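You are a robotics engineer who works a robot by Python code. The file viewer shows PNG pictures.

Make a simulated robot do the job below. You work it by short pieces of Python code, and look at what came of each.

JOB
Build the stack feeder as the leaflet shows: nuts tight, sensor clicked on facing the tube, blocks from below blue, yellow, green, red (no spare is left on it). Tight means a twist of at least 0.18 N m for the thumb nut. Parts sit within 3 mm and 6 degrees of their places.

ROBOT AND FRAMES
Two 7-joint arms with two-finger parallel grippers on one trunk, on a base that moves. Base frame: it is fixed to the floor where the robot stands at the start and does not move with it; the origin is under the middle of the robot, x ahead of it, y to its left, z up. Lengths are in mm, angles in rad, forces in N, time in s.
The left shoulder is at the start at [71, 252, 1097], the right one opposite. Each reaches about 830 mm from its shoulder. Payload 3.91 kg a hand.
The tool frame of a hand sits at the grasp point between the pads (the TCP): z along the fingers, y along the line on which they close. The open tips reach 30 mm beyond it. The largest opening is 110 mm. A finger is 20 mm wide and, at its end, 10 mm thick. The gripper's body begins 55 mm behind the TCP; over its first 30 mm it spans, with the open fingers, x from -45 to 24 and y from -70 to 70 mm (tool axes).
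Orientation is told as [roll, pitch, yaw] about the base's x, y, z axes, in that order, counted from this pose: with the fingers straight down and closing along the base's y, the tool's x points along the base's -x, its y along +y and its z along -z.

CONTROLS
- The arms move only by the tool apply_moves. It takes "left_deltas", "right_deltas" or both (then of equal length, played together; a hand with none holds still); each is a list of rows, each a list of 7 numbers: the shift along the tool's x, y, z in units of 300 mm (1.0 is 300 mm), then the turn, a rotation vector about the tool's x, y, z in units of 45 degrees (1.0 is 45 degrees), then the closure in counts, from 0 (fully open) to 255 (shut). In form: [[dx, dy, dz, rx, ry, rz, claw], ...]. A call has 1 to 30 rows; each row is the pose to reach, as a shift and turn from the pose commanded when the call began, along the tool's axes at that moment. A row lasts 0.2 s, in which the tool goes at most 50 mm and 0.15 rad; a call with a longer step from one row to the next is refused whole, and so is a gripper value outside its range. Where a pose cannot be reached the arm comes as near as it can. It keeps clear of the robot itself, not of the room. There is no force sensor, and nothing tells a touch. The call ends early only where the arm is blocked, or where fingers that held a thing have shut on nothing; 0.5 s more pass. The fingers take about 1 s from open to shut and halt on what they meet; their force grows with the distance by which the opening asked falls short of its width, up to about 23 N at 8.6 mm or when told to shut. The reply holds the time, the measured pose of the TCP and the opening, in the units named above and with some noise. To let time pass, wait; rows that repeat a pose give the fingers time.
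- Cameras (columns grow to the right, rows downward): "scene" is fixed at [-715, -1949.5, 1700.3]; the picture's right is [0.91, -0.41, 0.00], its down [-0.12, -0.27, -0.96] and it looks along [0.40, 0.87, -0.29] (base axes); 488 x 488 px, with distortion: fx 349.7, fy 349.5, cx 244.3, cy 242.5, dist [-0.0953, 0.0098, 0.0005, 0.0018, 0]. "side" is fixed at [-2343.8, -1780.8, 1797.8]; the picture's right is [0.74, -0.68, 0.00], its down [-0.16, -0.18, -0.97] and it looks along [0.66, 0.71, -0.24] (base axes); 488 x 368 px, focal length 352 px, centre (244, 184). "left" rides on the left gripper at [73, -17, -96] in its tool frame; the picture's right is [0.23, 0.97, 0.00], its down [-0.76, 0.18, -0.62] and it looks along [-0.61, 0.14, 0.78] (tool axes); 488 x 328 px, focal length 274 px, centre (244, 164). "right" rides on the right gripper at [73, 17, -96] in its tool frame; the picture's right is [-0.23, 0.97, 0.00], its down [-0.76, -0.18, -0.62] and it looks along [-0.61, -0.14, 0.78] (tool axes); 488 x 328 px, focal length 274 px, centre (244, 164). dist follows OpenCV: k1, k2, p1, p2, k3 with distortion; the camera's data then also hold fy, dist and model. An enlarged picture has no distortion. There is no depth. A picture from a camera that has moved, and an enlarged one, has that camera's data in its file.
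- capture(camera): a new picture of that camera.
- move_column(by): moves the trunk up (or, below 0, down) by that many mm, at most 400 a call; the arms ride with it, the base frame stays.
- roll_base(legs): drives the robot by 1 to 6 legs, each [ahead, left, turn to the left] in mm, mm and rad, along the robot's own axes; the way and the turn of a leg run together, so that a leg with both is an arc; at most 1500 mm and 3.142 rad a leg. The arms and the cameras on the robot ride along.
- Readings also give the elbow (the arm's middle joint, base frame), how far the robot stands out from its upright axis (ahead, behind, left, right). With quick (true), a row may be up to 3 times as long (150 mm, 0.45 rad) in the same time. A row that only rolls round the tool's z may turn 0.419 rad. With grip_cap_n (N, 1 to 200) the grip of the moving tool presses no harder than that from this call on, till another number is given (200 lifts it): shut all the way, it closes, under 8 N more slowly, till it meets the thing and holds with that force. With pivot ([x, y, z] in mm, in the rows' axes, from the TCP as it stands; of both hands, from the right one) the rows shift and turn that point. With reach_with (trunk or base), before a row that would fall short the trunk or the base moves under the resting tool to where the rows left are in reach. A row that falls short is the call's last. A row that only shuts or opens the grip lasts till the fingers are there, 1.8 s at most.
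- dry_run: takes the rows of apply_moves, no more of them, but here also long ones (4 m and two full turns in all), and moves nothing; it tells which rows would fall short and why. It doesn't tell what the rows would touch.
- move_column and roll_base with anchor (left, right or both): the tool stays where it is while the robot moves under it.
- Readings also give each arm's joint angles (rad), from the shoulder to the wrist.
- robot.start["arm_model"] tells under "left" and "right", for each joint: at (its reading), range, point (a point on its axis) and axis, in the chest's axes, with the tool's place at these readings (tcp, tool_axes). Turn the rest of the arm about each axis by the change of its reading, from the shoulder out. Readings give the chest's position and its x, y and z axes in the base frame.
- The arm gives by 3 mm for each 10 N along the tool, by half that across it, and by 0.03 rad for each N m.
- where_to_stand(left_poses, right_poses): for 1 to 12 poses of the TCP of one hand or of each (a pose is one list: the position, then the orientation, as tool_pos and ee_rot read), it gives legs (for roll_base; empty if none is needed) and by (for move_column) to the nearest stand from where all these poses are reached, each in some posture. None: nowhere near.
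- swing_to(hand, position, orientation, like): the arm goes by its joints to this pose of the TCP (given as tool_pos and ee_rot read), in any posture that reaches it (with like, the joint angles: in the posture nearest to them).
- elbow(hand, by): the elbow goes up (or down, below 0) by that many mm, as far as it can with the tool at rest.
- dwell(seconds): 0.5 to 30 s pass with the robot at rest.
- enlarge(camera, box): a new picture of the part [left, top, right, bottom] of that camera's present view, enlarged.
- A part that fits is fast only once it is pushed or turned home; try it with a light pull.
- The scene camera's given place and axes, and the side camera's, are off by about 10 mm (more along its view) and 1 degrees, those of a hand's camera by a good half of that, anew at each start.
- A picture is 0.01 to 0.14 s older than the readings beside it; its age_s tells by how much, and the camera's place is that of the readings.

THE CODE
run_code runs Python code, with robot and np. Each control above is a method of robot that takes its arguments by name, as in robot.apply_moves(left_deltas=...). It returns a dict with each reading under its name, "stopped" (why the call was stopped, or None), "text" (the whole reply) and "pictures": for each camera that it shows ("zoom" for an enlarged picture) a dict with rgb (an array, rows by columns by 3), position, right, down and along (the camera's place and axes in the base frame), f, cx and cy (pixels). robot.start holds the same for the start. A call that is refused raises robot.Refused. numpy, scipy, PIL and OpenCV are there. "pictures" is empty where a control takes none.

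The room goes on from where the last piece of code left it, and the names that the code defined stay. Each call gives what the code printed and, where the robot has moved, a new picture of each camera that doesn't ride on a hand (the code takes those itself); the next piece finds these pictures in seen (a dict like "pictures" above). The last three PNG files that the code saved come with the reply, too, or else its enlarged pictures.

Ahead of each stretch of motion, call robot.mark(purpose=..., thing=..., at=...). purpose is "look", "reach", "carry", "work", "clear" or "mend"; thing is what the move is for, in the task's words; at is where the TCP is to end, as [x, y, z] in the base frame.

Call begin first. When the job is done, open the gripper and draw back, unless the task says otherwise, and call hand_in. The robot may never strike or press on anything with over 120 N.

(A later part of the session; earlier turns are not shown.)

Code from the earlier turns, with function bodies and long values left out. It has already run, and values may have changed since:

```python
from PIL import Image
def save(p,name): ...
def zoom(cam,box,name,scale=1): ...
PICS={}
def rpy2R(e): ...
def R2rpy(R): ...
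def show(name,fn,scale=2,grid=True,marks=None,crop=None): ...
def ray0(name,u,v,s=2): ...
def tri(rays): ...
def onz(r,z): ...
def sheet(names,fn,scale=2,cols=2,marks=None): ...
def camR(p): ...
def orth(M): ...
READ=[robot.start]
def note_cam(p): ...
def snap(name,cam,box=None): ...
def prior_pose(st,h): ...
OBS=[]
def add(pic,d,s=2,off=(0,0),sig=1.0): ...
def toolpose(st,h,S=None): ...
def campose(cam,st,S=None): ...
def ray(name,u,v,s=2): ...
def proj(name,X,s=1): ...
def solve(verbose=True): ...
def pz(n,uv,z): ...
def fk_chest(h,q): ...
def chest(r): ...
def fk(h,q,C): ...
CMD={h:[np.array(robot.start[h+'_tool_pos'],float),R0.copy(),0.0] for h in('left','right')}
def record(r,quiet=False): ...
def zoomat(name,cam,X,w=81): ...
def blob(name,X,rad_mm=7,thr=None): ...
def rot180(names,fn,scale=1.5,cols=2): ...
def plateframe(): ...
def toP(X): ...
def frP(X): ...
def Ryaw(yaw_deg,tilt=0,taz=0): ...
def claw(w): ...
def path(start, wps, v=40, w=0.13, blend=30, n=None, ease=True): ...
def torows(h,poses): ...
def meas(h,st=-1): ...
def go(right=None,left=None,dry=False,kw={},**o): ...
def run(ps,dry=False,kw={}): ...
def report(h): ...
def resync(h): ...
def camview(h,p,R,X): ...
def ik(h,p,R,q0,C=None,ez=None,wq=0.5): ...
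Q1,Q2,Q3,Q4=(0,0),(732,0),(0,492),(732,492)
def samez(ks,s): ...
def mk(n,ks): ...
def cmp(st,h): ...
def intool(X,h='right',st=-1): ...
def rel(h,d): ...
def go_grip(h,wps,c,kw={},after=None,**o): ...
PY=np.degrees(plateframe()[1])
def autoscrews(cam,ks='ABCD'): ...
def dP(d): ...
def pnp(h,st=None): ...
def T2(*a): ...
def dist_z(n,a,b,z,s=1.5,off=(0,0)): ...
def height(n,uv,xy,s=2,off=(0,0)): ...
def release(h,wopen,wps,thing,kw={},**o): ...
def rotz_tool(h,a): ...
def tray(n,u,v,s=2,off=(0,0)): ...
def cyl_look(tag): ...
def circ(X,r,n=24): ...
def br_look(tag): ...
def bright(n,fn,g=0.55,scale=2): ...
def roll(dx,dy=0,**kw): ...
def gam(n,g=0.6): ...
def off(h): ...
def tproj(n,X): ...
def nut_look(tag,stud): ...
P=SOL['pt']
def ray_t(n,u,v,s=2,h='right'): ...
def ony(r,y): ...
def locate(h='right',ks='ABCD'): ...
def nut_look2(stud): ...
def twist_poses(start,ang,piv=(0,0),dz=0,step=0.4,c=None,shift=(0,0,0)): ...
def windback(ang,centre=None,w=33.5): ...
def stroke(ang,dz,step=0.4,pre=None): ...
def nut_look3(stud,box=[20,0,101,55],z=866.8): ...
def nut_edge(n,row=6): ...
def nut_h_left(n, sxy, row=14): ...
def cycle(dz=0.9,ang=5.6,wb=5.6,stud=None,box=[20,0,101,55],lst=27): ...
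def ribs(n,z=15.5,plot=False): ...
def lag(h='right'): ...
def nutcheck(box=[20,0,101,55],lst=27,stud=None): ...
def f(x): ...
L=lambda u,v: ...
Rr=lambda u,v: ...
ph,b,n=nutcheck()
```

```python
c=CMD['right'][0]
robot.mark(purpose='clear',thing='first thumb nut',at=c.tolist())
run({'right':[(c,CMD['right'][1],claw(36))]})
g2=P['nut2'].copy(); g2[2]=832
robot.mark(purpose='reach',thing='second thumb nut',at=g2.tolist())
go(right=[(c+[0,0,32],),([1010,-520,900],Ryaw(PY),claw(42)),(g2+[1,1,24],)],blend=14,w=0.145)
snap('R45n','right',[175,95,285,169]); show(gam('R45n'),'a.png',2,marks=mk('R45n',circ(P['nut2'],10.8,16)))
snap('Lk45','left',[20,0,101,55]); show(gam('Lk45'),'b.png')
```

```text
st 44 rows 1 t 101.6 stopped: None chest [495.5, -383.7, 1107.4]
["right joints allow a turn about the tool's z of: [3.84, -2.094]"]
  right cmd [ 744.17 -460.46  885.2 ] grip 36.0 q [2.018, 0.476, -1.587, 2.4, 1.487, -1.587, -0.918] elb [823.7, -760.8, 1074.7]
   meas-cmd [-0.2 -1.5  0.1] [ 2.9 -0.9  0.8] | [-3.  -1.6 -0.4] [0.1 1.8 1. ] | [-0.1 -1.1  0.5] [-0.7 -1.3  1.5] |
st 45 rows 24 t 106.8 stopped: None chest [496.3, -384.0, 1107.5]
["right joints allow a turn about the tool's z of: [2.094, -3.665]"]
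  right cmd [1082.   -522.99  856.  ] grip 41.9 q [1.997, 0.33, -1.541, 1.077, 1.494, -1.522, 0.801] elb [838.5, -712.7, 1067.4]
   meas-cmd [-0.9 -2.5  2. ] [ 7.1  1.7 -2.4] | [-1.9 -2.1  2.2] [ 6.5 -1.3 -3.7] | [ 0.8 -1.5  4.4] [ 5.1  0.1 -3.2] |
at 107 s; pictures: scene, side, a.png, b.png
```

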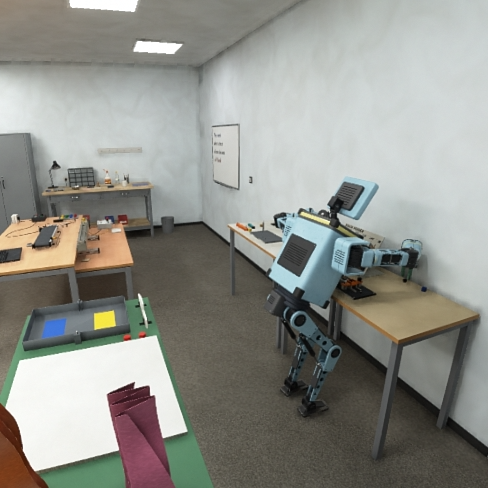

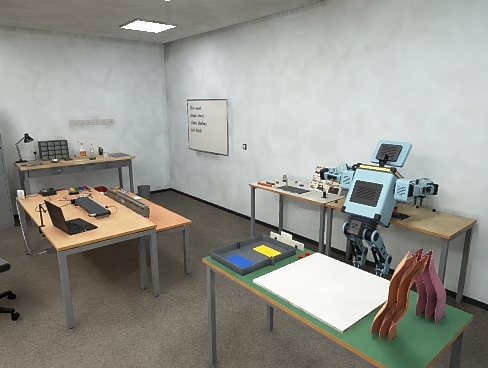

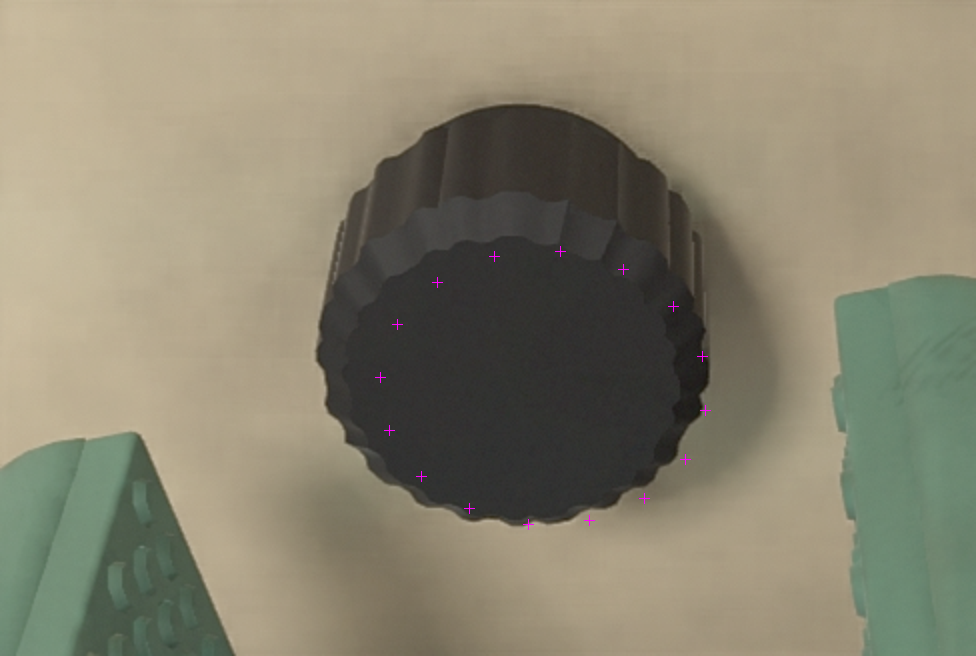

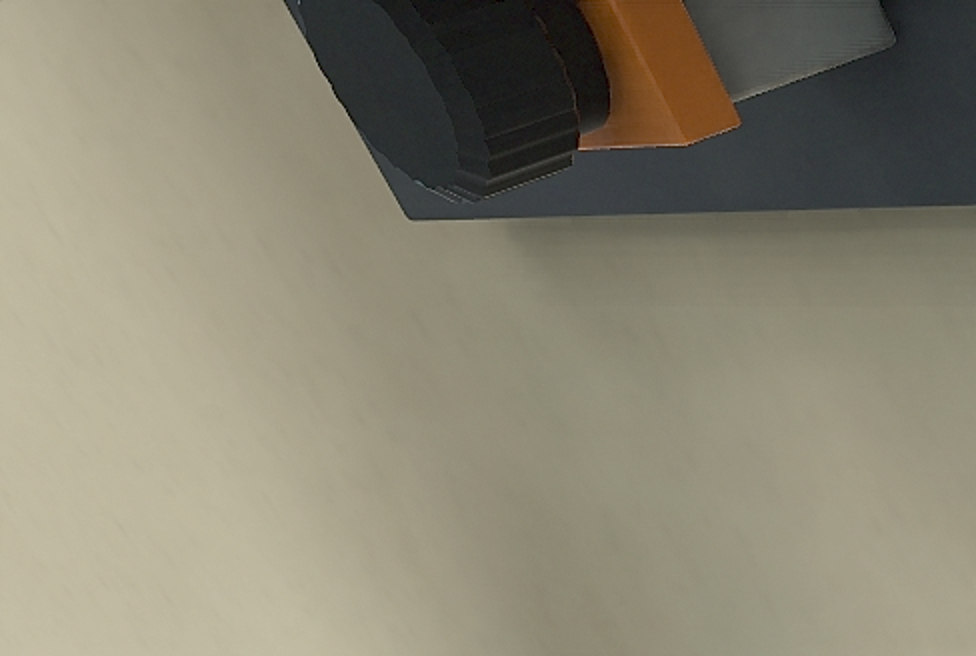

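```python
add('R45n',{'nut2':(512.5,383.5)},2,Q1,1.5); pnp('right'); q=intool(P['nut2']); print(q)
snap('R45u','right',[0,120,81,175]); show(gam('R45u'),'b.png')
go_grip('right',[(rel('right',[q[0],q[1],q[2]-16.0]),)],255,v=14)
snap('R46n','right',[175,120,285,194]); show(gam('R46n'),'a.png',2,marks=list(tproj('R46n',circ([0,0,16],10.8,16))))
print(ribs('R46n',16))
```

```text
pnp right 1 rms 0.24 [ 1.1   1.78  0.28  0.13 -0.09 -0.  ]
[ 0.67 -0.81 42.11]
st 46 rows 6 t 108.5 stopped: None chest [496.3, -383.8, 1107.5]
["right joints allow a turn about the tool's z of: [2.269, -3.665]"]
  right cmd [1081.3  -523.77  829.89] grip 25.0 q [1.951, 0.33, -1.548, 1.072, 1.464, -1.48, 0.798] elb [839.9, -714.8, 1052.5]
   meas-cmd [-1.  -1.7  1.1] [ 4.9 -3.2 -1.4] | [-2.9 -2.4  0.4] [ 5.9 -3.4 -2.2] | [-0.1 -1.8  2.3] [ 4.4 -2.7 -2.5] |
(array([-2.45, -0.92]), 22, -0.3, np.float64(0.041))
at 109 s; pictures: scene, side, b.png, a.png
```

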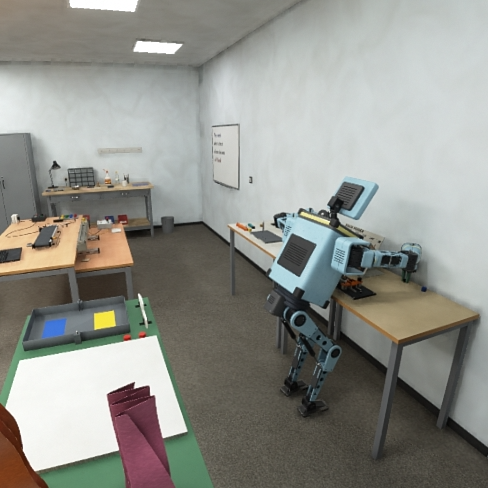

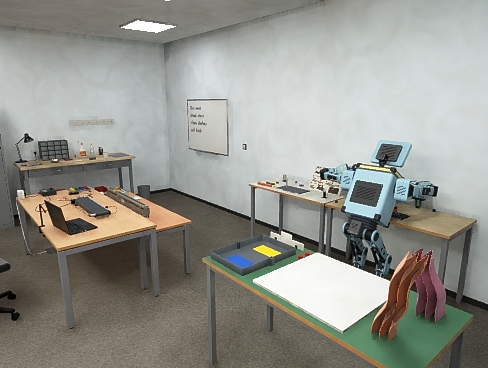

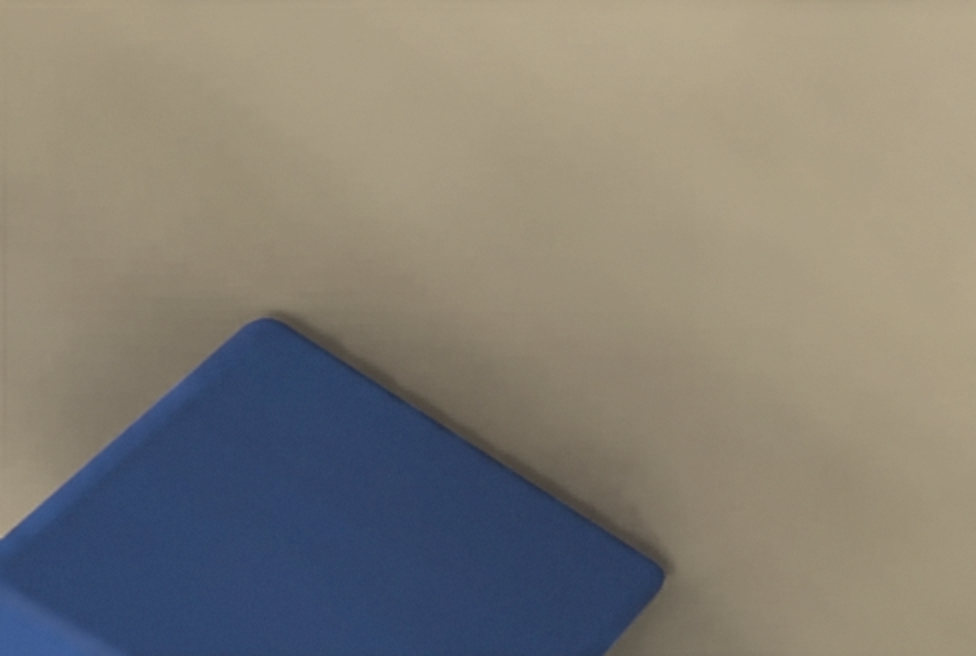

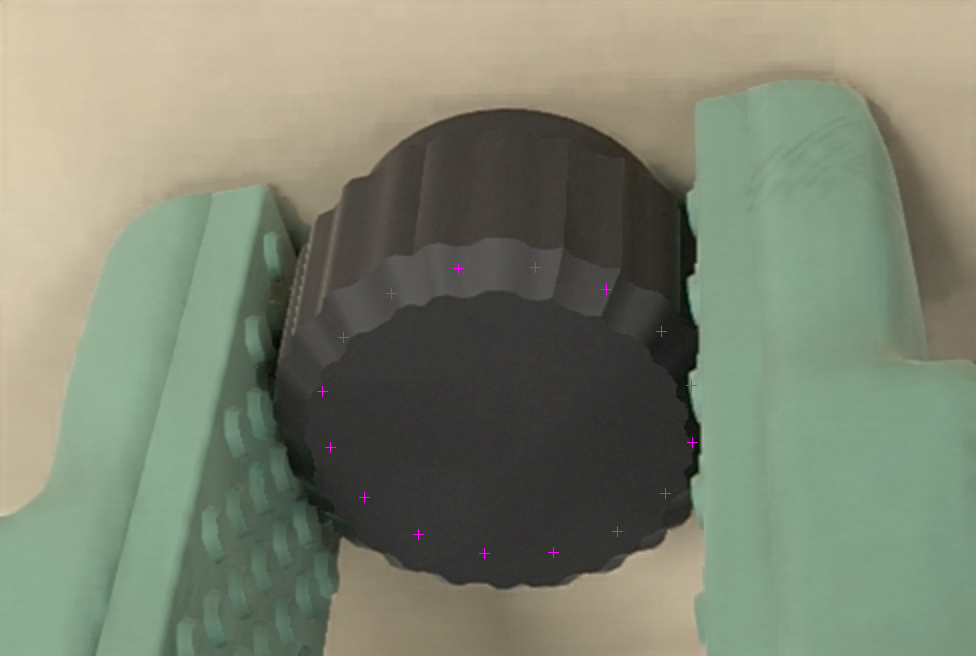

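```python
c=CMD['right'][0]; sN=P['studN']
robot.mark(purpose='carry',thing='second thumb nut',at=[float(sN[0]),float(sN[1]),885])
w=[(c+[-12,0,28],),([1000,-512,895],Ryaw(5)),([sN[0]+116,sN[1]+1,918],Ryaw(177.4))]
go(right=w,blend=15,w=0.145)
roll(-115)
locate('right'); print('stud in tool',intool(P['studN']))
nut_look('48',sN+[0,0,15])
```

```text
st 47 rows 25 t 114.0 stopped: None chest [495.1, -384.2, 1108.3]
["right joints allow a turn about the tool's z of: [4.189, -1.745]"]
  right cmd [ 747.86 -455.51  918.  ] grip 24.9 q [2.068, 0.457, -1.506, 2.382, 1.593, -1.625, -1.168] elb [828.3, -753.1, 1091.0]
   meas-cmd [ 0.7 -0.9  0.3] [-0.  -1.   2.8] | [-2.4 -1.  -0.2] [-2.   1.7  3.4] | [-1.  -1.1  1.6] [-0.5 -1.8  2.5] |
t 115.5 stopped: None
left [685.5, -99.4, 998.1] [-0.506, -0.245, -0.372] 59.6 q [1.883, 1.484, -1.134, 2.285, -1.065, 1.335, -2.782] elb [452.5, 196.3, 1099.6]
right [631.4, -456.5, 918.8] [-0.001, 0.003, 3.096] 24.9 q [2.066, 0.457, -1.506, 2.382, 1.592, -1.625, -1.166] elb [710.9, -752.6, 1092.0]
base [326.8, -384.6, 0.007] chest [379.1, -383.8, 1108.9]
  left cmd [685.79 -99.2  995.33] grip 59.6 q [1.883, 1.484, -1.134, 2.285, -1.065, 1.335, -2.782] elb [452.5, 196.3, 1099.6]
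   meas-cmd [-0.3 -0.2  2.8] [ 1.1 -2.6  0.8] | [-0.1 -0.3  2.8] [-1.4 -2.9  2.9] | [-0.7  0.5  3.3] [ 2.1 -2.8  2.4] |
  right cmd [ 631.38 -455.77  918.77] grip 24.9 q [2.066, 0.457, -1.506, 2.382, 1.592, -1.625, -1.166] elb [710.9, -752.6, 1092.0]
   meas-cmd [ 0.  -0.7  0. ] [ 0.9 -3.   1. ] | [-2.2 -1.9  0.5] [-1.5  0.1  2.1] | [-0.6 -0.4  1.1] [-0.1 -1.4  1.8] |
turned -0.0012446091961470366
right [('A', True, 1.06, array([10. , 14.1])), ('C', True, 1.01, array([ 1.1, 16.7]))]
pnp right 2 rms 0.18 [ 2.15  0.07 -0.45 -0.32 -0.36 -0.95]
48 right vision [ 632.46 -457.03  918.59] others-vision [-1.1  0.5  0.2] [ 1.5 -1.2  0.4] | [-3.2 -0.7  0.7] [-0.8  1.9  1.5] | [-1.7  0.9  1.3] [0.5 0.4 1.2] |
stud in tool [-0.74 -0.53 61.16]
at 116 s; pictures: scene, side, a.png, b.png, c.png
```

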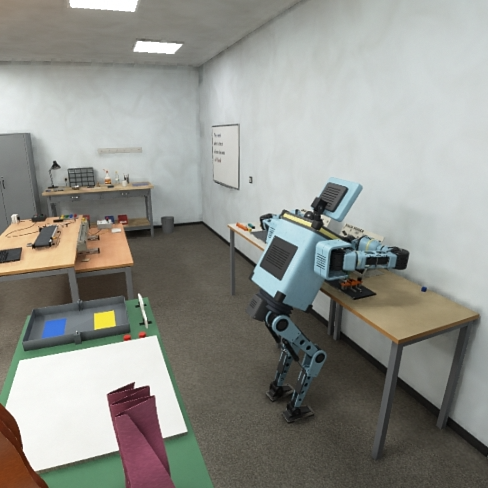

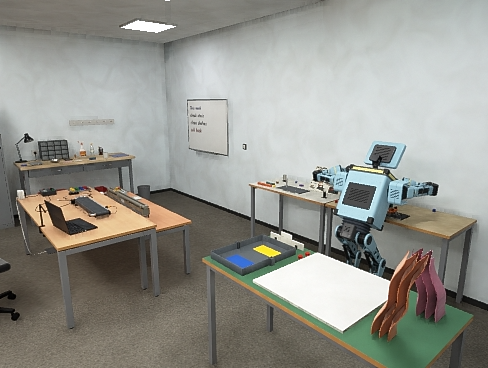

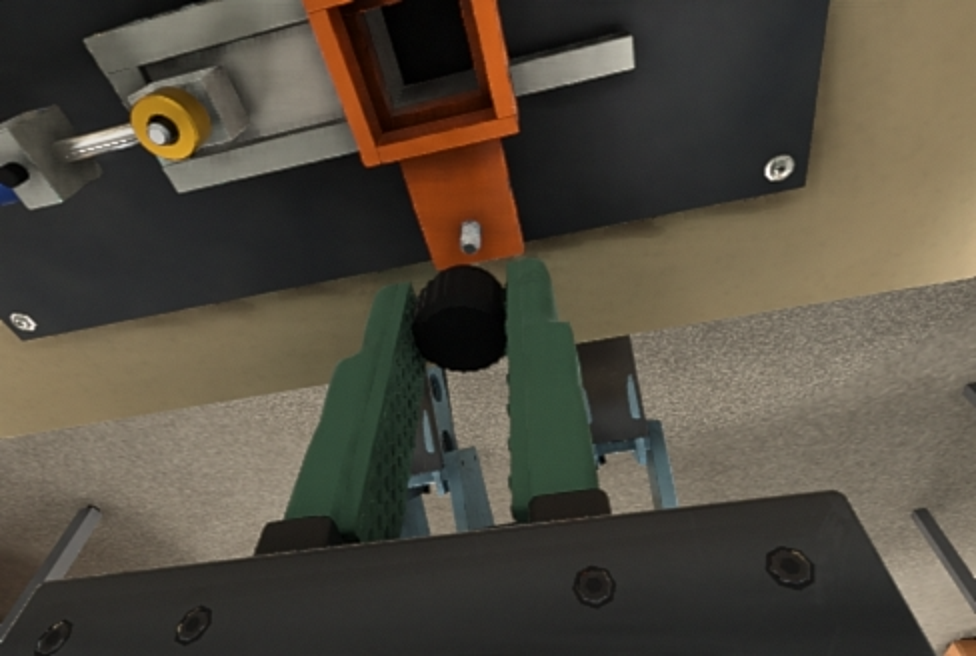

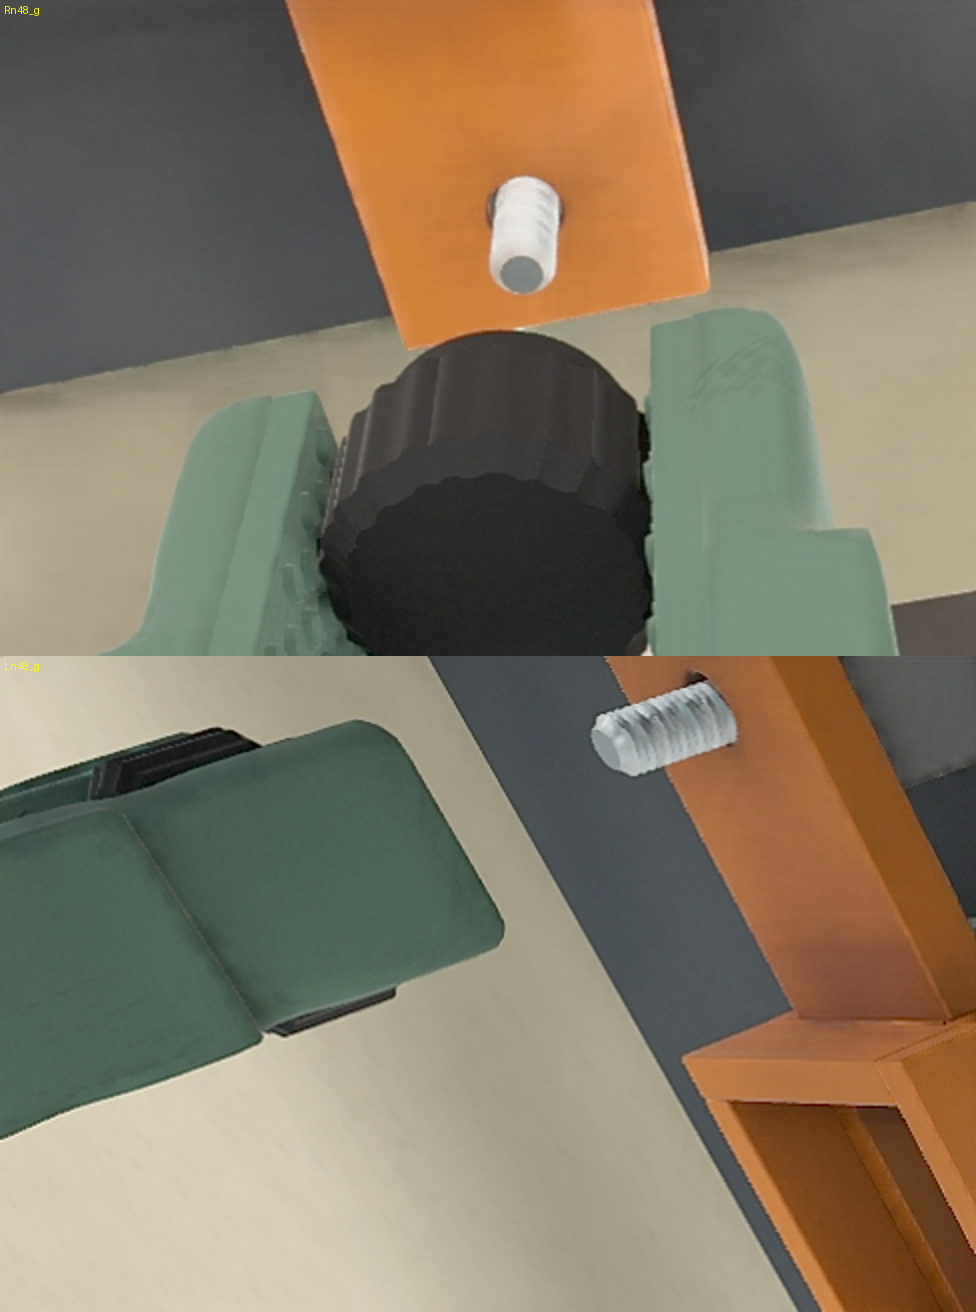

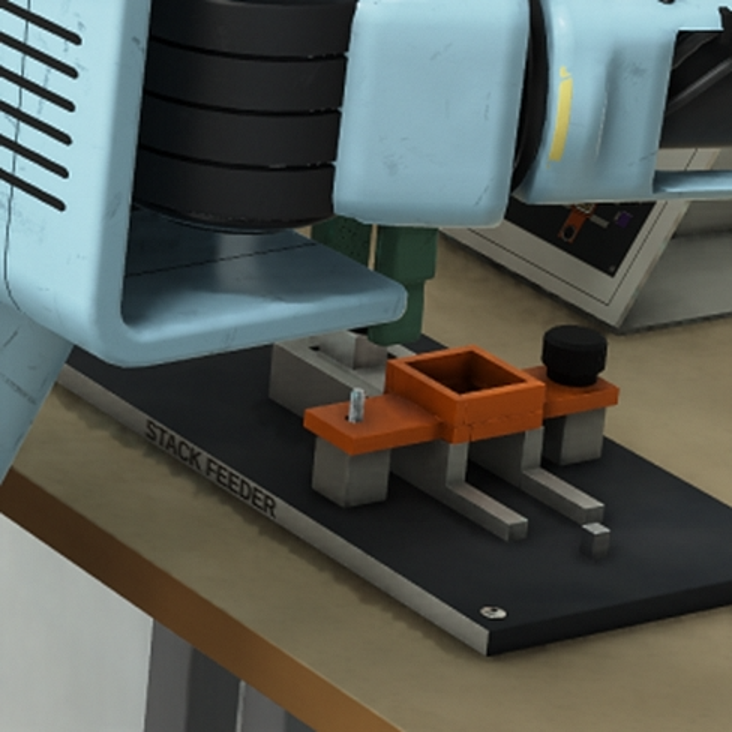

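```python
add('Rn48',{'studN':(522,274)},2,Q1,0.8); add('R48',{'ppin':(156,133),'ch_out_f':(84,40),'ch_out_n':(179,193)},2,Q1,0.5); pnp('right')
add('Ln48',{'studN':(605,750)},2,(0,656),1); autoscrews('left','BD'); pnp('left')
for uv in [(125,753),(218,727),(287,1036),(394,997),(605,750)]: print(uv,ony(ray_t('Ln48',uv[0],uv[1]-656),-0.4))
for uv in [(119,811),(264,1039)]: print('finger',ony(ray_t('Ln48',uv[0],uv[1]-656),-27))
o,d=tray('R46n',499,445); print([ (o+d*(z-o[2])/d[2]) for z in (13,14,15)])
print('stud',intool(P['studN'])); Image.new('RGB',(8,8)).save('a.png')
```

```text
pnp right 6 rms 1.18 [ 2.12 -0.15 -0.6   0.59 -0.64 -1.31]
left [('B', True, 1.04, array([-4.6,  2.4])), ('D', True, 0.95, array([-3.7,  1.5]))]
pnp left 3 rms 0.24 [-0.06  0.47 -1.04  0.5  -0.28 -0.07]
(125, 753) [-12.53  -0.4   16.21]
(218, 727) [-12.35  -0.4   25.59]
(287, 1036) [13.54 -0.4  14.83]
(394, 997) [13.56 -0.4  26.68]
(605, 750) [-0.7  -0.4  61.07]
finger [-10.8  -27.     1.97]
finger [  9.3  -27.     1.98]
[array([ 0.46, -0.29, 13.  ]), array([-0.33, -0.56, 14.  ]), array([-1.12, -0.82, 15.  ])]
stud [-0.74 -0.7  61.01]
at 116 s; pictures: a.png
```

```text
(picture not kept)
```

```python
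NUT=np.array([0.7,-0.3,12.8])
go(right=[(rel('right',[-1.3,-0.4,27.5]),)],v=14)
locate('right','AC'); q=intool(P['studN']); print('stud in tool',q,'nut',NUT)
def nut_look4():
    tag=str(len(READ)-1); snap('Rn'+tag,'right',[160,85,300,179]); snap('Lk'+tag,'left',[20,0,101,55]); sheet([gam('Rn'+tag),gam('Lk'+tag)],'a.png',1.5,2)
nut_look4()
```

```text
st 49 rows 4 t 116.6 stopped: None chest [379.5, -383.8, 1108.8]
["right joints allow a turn about the tool's z of: [4.189, -1.745]"]
  right cmd [ 630.1  -455.31  891.27] grip 24.9 q [2.014, 0.456, -1.566, 2.386, 1.499, -1.604, -1.162] elb [711.1, -754.9, 1070.1]
   meas-cmd [-1.2 -0.9  0.3] [-1.1 -3.   1. ] | [-2.  -1.4 -1.3] [-0.3  2.4  1.7] | [-0.9 -0.7  0.5] [-1.6 -2.1  1.6] |
right [('C', True, 1.0, array([-5.3, 12.8]))]
pnp right 1 rms 0.12 [ 1.17 -0.59 -0.35 -0.01 -0.2   0.28]
49 right vision [ 629.67 -457.03  890.44] others-vision [-0.8  0.8  1.2] [-0.4 -2.5 -0.6] | [-1.6  0.4 -0.5] [0.4 2.9 0. ] | [-0.5  1.   1.3] [-0.9 -1.6 -0. ] | [0.4 1.7 0.8] [ 0.7  0.5 -1.6] |
stud in tool [ 2.14 -0.64 33.01] nut [ 0.7 -0.3 12.8]
at 117 s; pictures: scene, side, a.png
```

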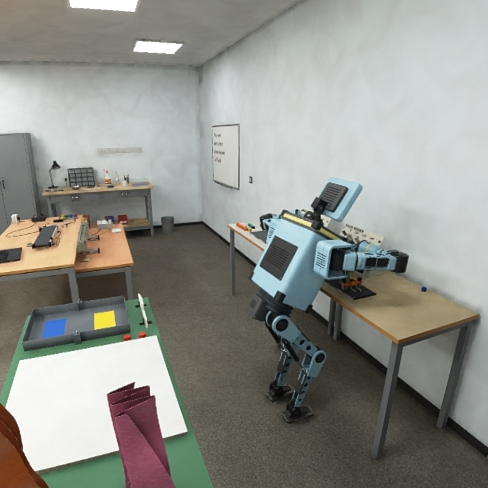

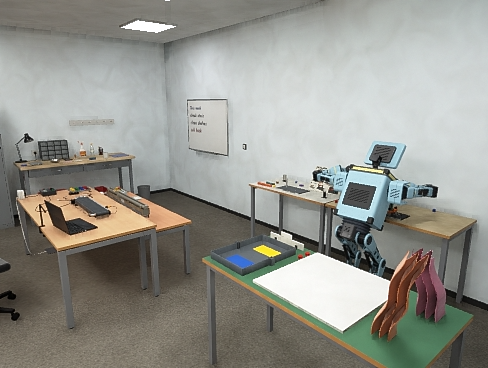

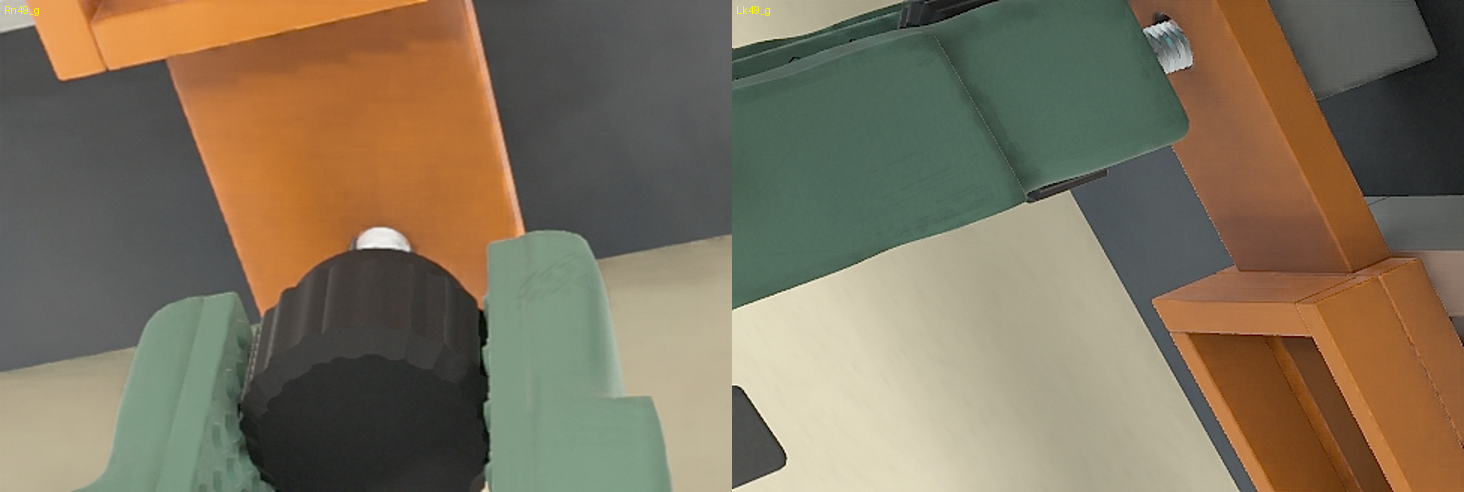

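```python
PICS['Lk49']['st']=48
def onv(r,v):
    o,d=r; oP=toP(o); dd=toP(o+d)-oP; return oP+dd*(v-oP[1])/dd[1]
e=[onv(ray('Lk49',u-732,v,1.5),0) for u,v in [(1032,202),(1107,175)]]; print(e,toP(P['studN']))
dx=toP(P['studN'])[0]-(np.mean([a[0] for a in e])-12.98); print('dx',dx,'by right',q[0]-NUT[0])
dx=0.6*dx+0.4*(q[0]-NUT[0])
if abs(dx)<2:
    go(right=[(rel('right',[dx,-0.3,0.8]),),(rel('right',[dx,-0.3,11.8]),)],v=4,blend=0.5)
    locate('right','AC'); q=intool(P['studN']); print('stud in tool',q,'nut',NUT)
    nut_look4()
```

```text
[array([-43.65,   0.  , 876.11]), array([-43.6 ,   0.  , 863.93])] [-55.96  -0.06 857.43]
dx 0.644807149321764 by right 1.4449907232694532
st 50 rows 5 t 117.9 stopped: None chest [379.2, -383.8, 1108.9]
["right joints allow a turn about the tool's z of: [4.189, -1.745]"]
  right cmd [ 631.08 -455.05  879.47] grip 24.9 q [1.993, 0.457, -1.587, 2.377, 1.468, -1.593, -1.171] elb [710.4, -752.0, 1065.5]
   meas-cmd [-0.3 -0.5  1.8] [-0.9  2.   3. ] | [-3.  -1.4  0.8] [-1.3  3.   2.9] | [-1.2 -0.3  1.8] [-0.4  2.5  1.5] |
right [('C', True, 1.0, array([-1.5, 14.8]))]
pnp right 1 rms 0.12 [ 1.32 -0.29 -0.6   0.1  -0.2   0.29]
50 right vision [ 630.78 -456.32  880.2 ] others-vision [0.  0.7 1.1] [ 0.1 -0.3 -0.2] | [-2.7 -0.1  0.1] [-0.3  0.7 -0.3] | [-0.9  1.   1.1] [ 0.6  0.2 -1.7] | [ 0.3  1.3 -0.7] [ 1.  -2.3 -3.3] |
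stud in tool [ 1.14  0.12 22.77] nut [ 0.7 -0.3 12.8]
at 118 s; pictures: scene, side, a.png
```

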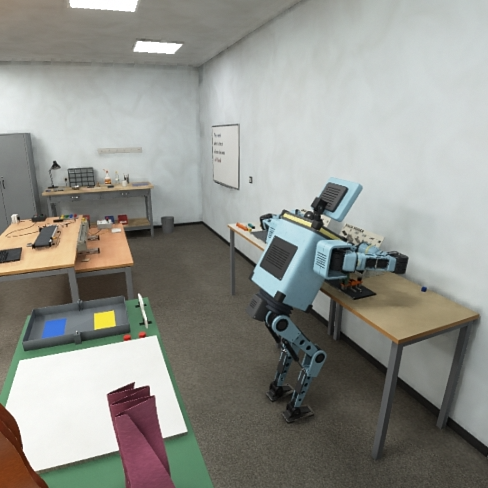

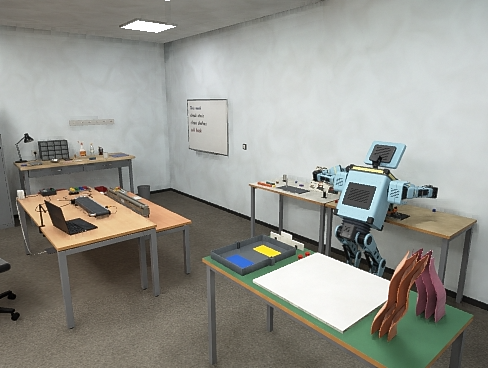

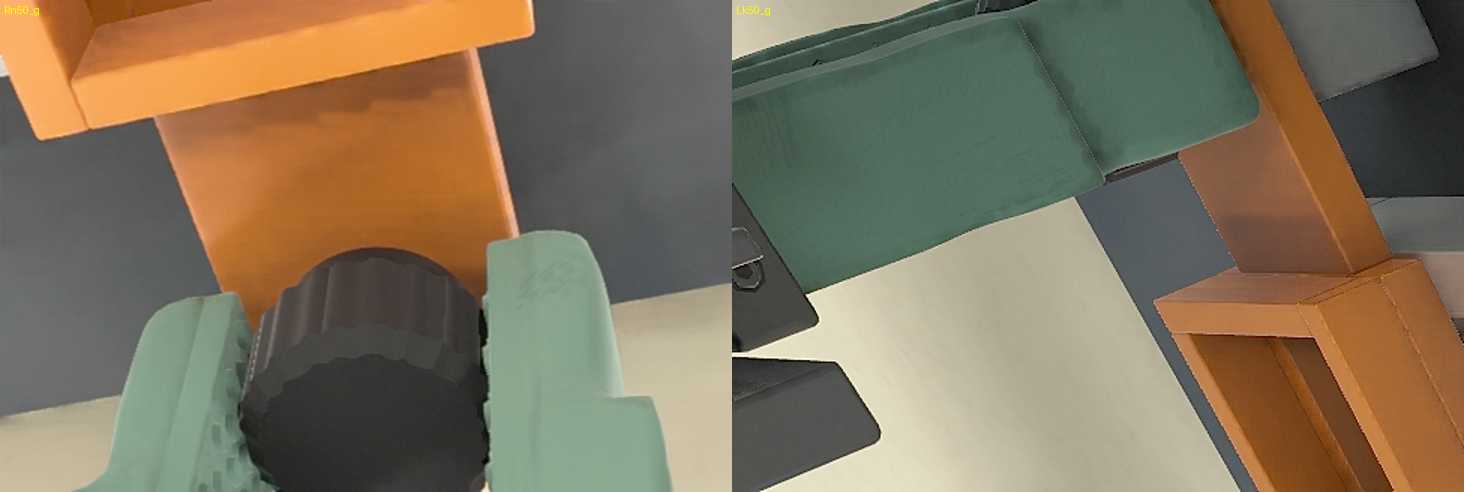

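```python
robot.mark(purpose='work',thing='second thumb nut (screw it tight)',at=[float(sN[0]),float(sN[1]),878])
piv=np.array([0.9,-0.1,0]); AX=CMD['right'][0]+CMD['right'][1]@piv
run({'right':twist_poses(CMD['right'],3.95,piv[:2],1.3,0.36)})
ph,b,n=nutcheck(lst=48); print(nut_h_left(n,sN))
windback(5.6,[AX[0]+0.3,AX[1]-0.2,879.8]); ph0,a,la=nutcheck(lst=48); print(nut_h_left(la,sN))
sheet([gam(b,0.5),gam(a,0.5),gam(n),gam(la)],'a.png',1.5,2)
```

```text
st 51 rows 12 t 120.8 stopped: None chest [379.2, -384.1, 1109.1]
["right joints allow a turn about the tool's z of: [0.175, -5.76]"]
  right cmd [ 632.64 -455.61  878.17] grip 24.9 q [1.806, 0.452, -1.424, 2.374, 1.405, -1.768, 2.752] elb [700.1, -755.2, 1012.0]
   meas-cmd [-0.1 -1.3  2. ] [ 0.8  0.7 -3. ] | [-1.3 -1.6  0.1] [-0.8 -2.3 -2.8] | [-0.9 -1.3  2.1] [-0.7  1.2 -4.3] |
   ribs (array([-1.69, -1.13]), 25, -2.3, np.float64(0.07)) lag -3.4
(866.1, np.int64(166))
st 52 rows 16 t 124.8 stopped: None chest [379.5, -383.8, 1109.0]
["right joints allow a turn about the tool's z of: [5.76, -0.175]"]
  right cmd [ 632.28 -455.19  879.8 ] grip 32.9 q [2.04, 0.457, -1.628, 2.375, 1.477, -1.552, -2.82] elb [709.3, -754.2, 1078.8]
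   meas-cmd [ 1.  -0.3  0.3] [-2.8 -5.1  2.2] | [-2.1 -2.2 -0.7] [-5.2 -6.5  2.7] | [-0.2 -0.6  1.7] [-1.7 -3.8  1.4] |
   ribs (array([-2.58, -2.09]), 23, 4.2, np.float64(0.078)) lag 2.1
(867.05, np.int64(162))
at 125 s; pictures: scene, side, a.png
```

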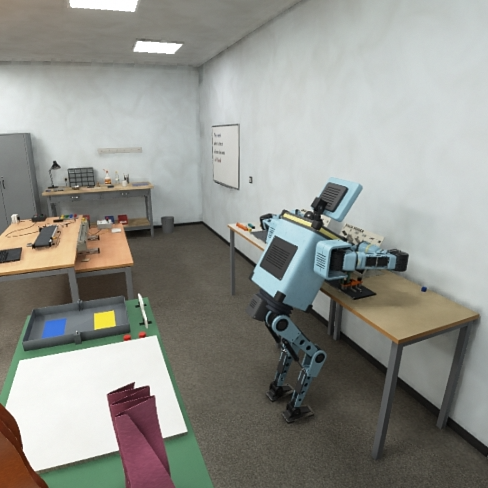

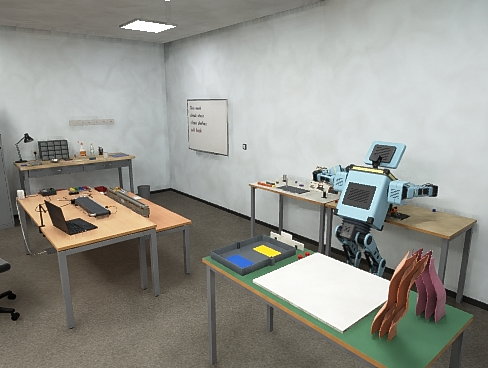

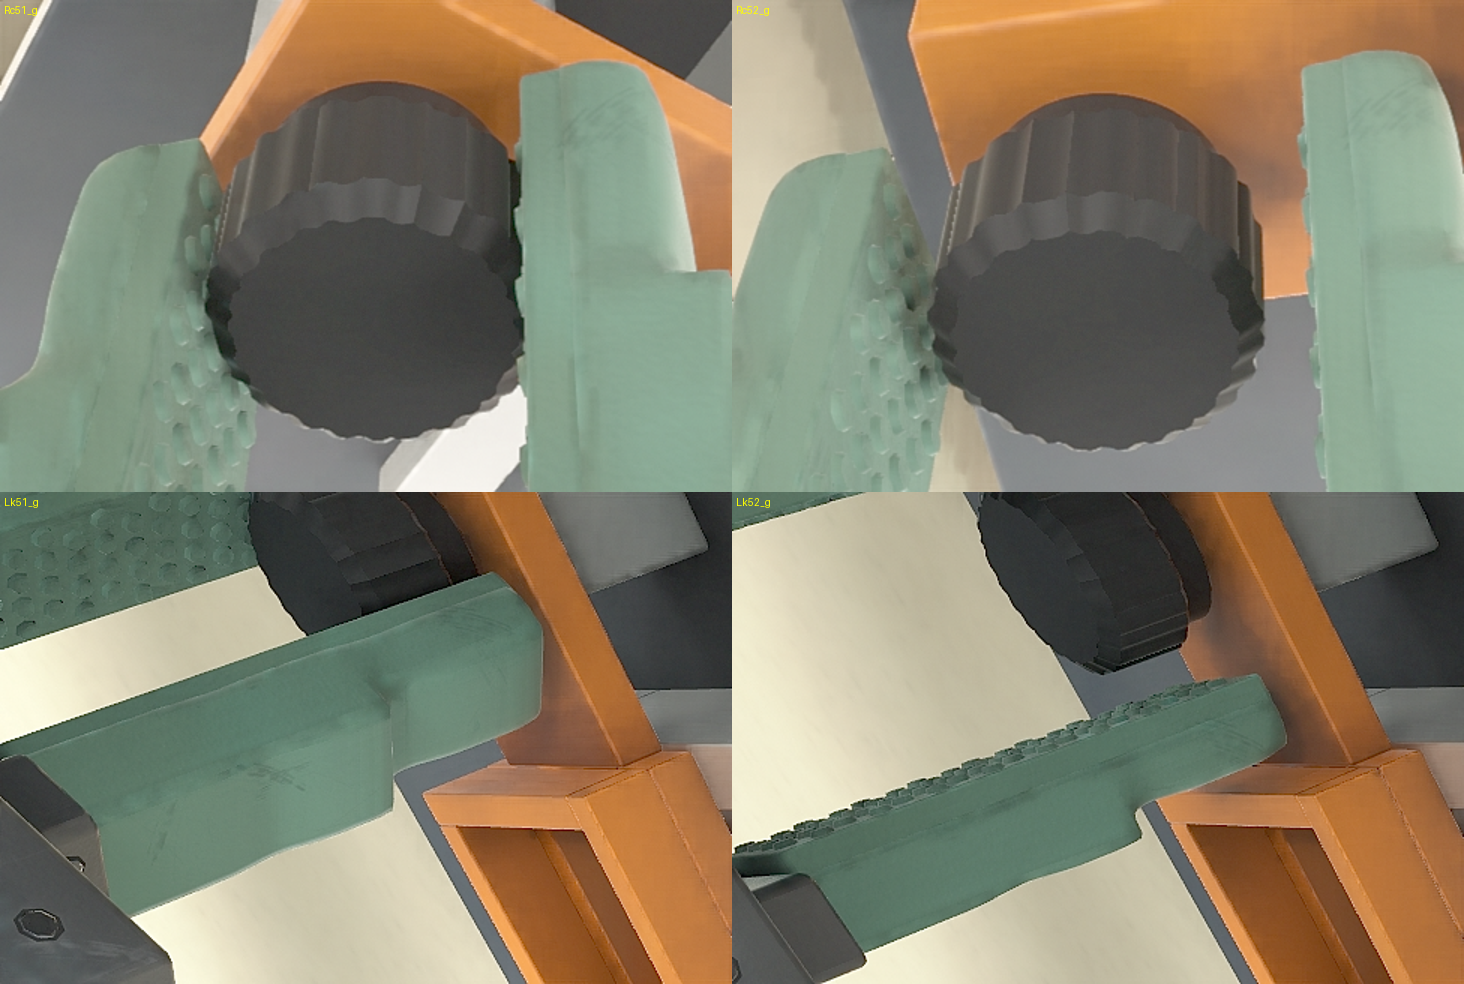

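```python
stroke(5.6,0.9,pre=[-0.3,-0.7,0]); ph,b,n=nutcheck(lst=48)
windback(5.6); ph0,a,la=nutcheck(lst=48); print(nut_h_left(la,sN))
stroke(5.6,0.9); ph,b,n=nutcheck(lst=48); print(nut_h_left(n,sN))
sheet([gam(a,0.5),gam(b,0.5),gam(la),gam(n)],'a.png',1.5,2)
```

```text
st 53 rows 17 t 128.7 stopped: None chest [379.5, -383.8, 1108.6]
["right joints allow a turn about the tool's z of: [0.175, -5.76]"]
  right cmd [ 631.59 -455.52  878.9 ] grip 24.7 q [1.806, 0.449, -1.422, 2.379, 1.401, -1.772, 2.756] elb [701.1, -751.5, 1011.9]
   meas-cmd [-0.3 -0.4  0.2] [ 0.5 -3.6 -2. ] | [-1.4 -2.1  0.6] [-1.  -7.3 -1.3] | [-0.4 -0.7  1.6] [ 0.2 -4.5 -2. ] |
   ribs (array([-2.01, -0.85]), 23, 4.5, np.float64(0.071)) lag -1.7
st 54 rows 16 t 132.6 stopped: None chest [379.4, -383.8, 1109.2]
["right joints allow a turn about the tool's z of: [5.76, -0.175]"]
  right cmd [ 631.59 -455.52  878.9 ] grip 33.7 q [2.039, 0.461, -1.634, 2.375, 1.478, -1.548, -2.824] elb [708.6, -755.7, 1078.9]
   meas-cmd [ 0.  -1.7  0.3] [-2.   0.9  2.2] | [-1.2 -2.7 -0.6] [-3.2  0.9  3.8] | [-0.1 -1.7  1. ] [-4.   1.8  1.6] |
   ribs (array([-1.44, -1.15]), 24, -4.8, np.float64(0.083)) lag 2.6
(867.05, np.int64(162))
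st 55 rows 16 t 136.5 stopped: None chest [379.5, -384.0, 1108.9]
["right joints allow a turn about the tool's z of: [0.175, -5.76]"]
  right cmd [ 631.59 -455.52  878.  ] grip 24.9 q [1.805, 0.45, -1.426, 2.377, 1.398, -1.772, 2.752] elb [701.4, -751.8, 1013.2]
   meas-cmd [ 1.6 -1.1  0. ] [-1.6 -2.7 -1. ] | [-2.2 -2.1  0.5] [-2.8 -6.  -2.5] | [ 0.2 -1.4  1.5] [-2.9 -4.6 -0.4] |
   ribs (array([-1.37, -1.02]), 23, -4.3, np.float64(0.07)) lag -1.3
(864.95, np.int64(171))
at 136 s; pictures: scene, side, a.png
```

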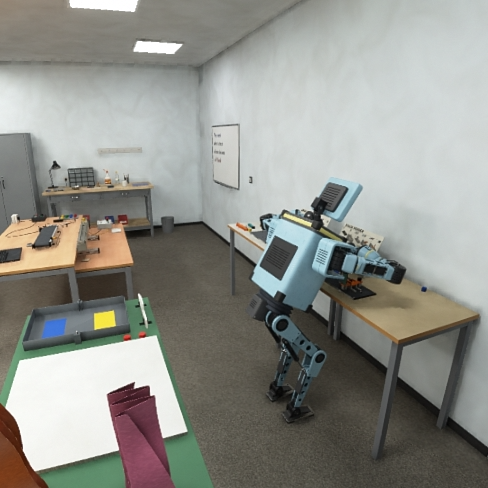

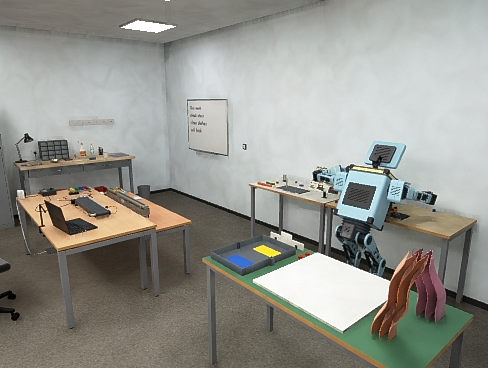

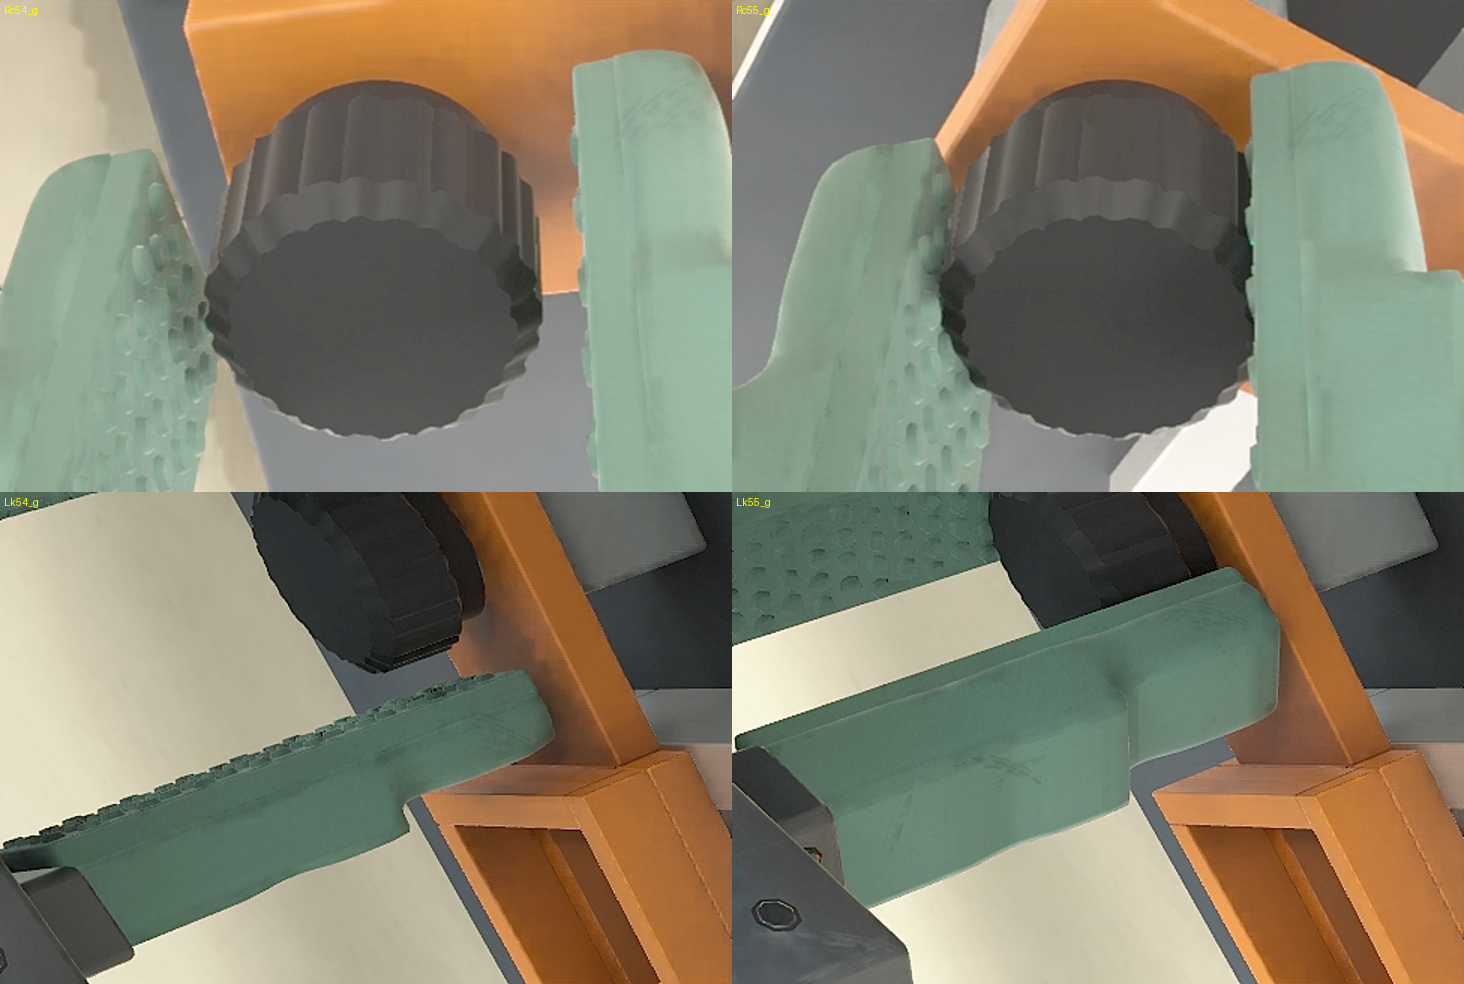

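```python
windback(5.6); ph0,a,la=nutcheck(lst=48)
stroke(3.6,0.5); ph,b,n=nutcheck(lst=48); print(nut_h_left(n,sN))
sheet([gam(a,0.5),gam(b,0.5),gam(la),gam(n)],'a.png',1.5,2)
```

```text
st 56 rows 16 t 140.8 stopped: None chest [379.5, -383.7, 1108.7]
["right joints allow a turn about the tool's z of: [5.76, -0.175]"]
  right cmd [ 631.59 -455.52  878.  ] grip 34.0 q [2.049, 0.459, -1.644, 2.381, 1.475, -1.534, -2.824] elb [710.6, -757.8, 1078.3]
   meas-cmd [ 0.6 -1.5  0.7] [-0.9 -2.   8.2] | [-2.4 -2.4 -0.8] [-1.1 -3.5  7.9] | [-1.6 -0.7  1.2] [ 1.8 -0.7 10.1] |
   ribs (array([-2.21, -0.63]), 24, 2.4, np.float64(0.078)) lag 8.7
st 57 rows 11 t 143.6 stopped: None chest [380.4, -383.8, 1106.8]
["right joints allow a turn about the tool's z of: [2.269, -3.665]"]
  right cmd [ 631.59 -455.52  877.5 ] grip 25.1 q [1.901, 0.457, -1.51, 2.374, 1.435, -1.676, 0.768] elb [704.8, -752.6, 1037.1]
   meas-cmd [2.  0.  0.2] [ 0.3  3.1 -3. ] | [-1.4 -0.1 -0.7] [ 2.1  2.2 -1.5] | [ 0.3 -0.1 -0.1] [ 0.2  3.1 -2.4] |
   ribs (array([-2.03, -1.04]), 23, 1.7, np.float64(0.055)) lag -2.3
(866.8, np.int64(163))
at 144 s; pictures: scene, side, a.png
```

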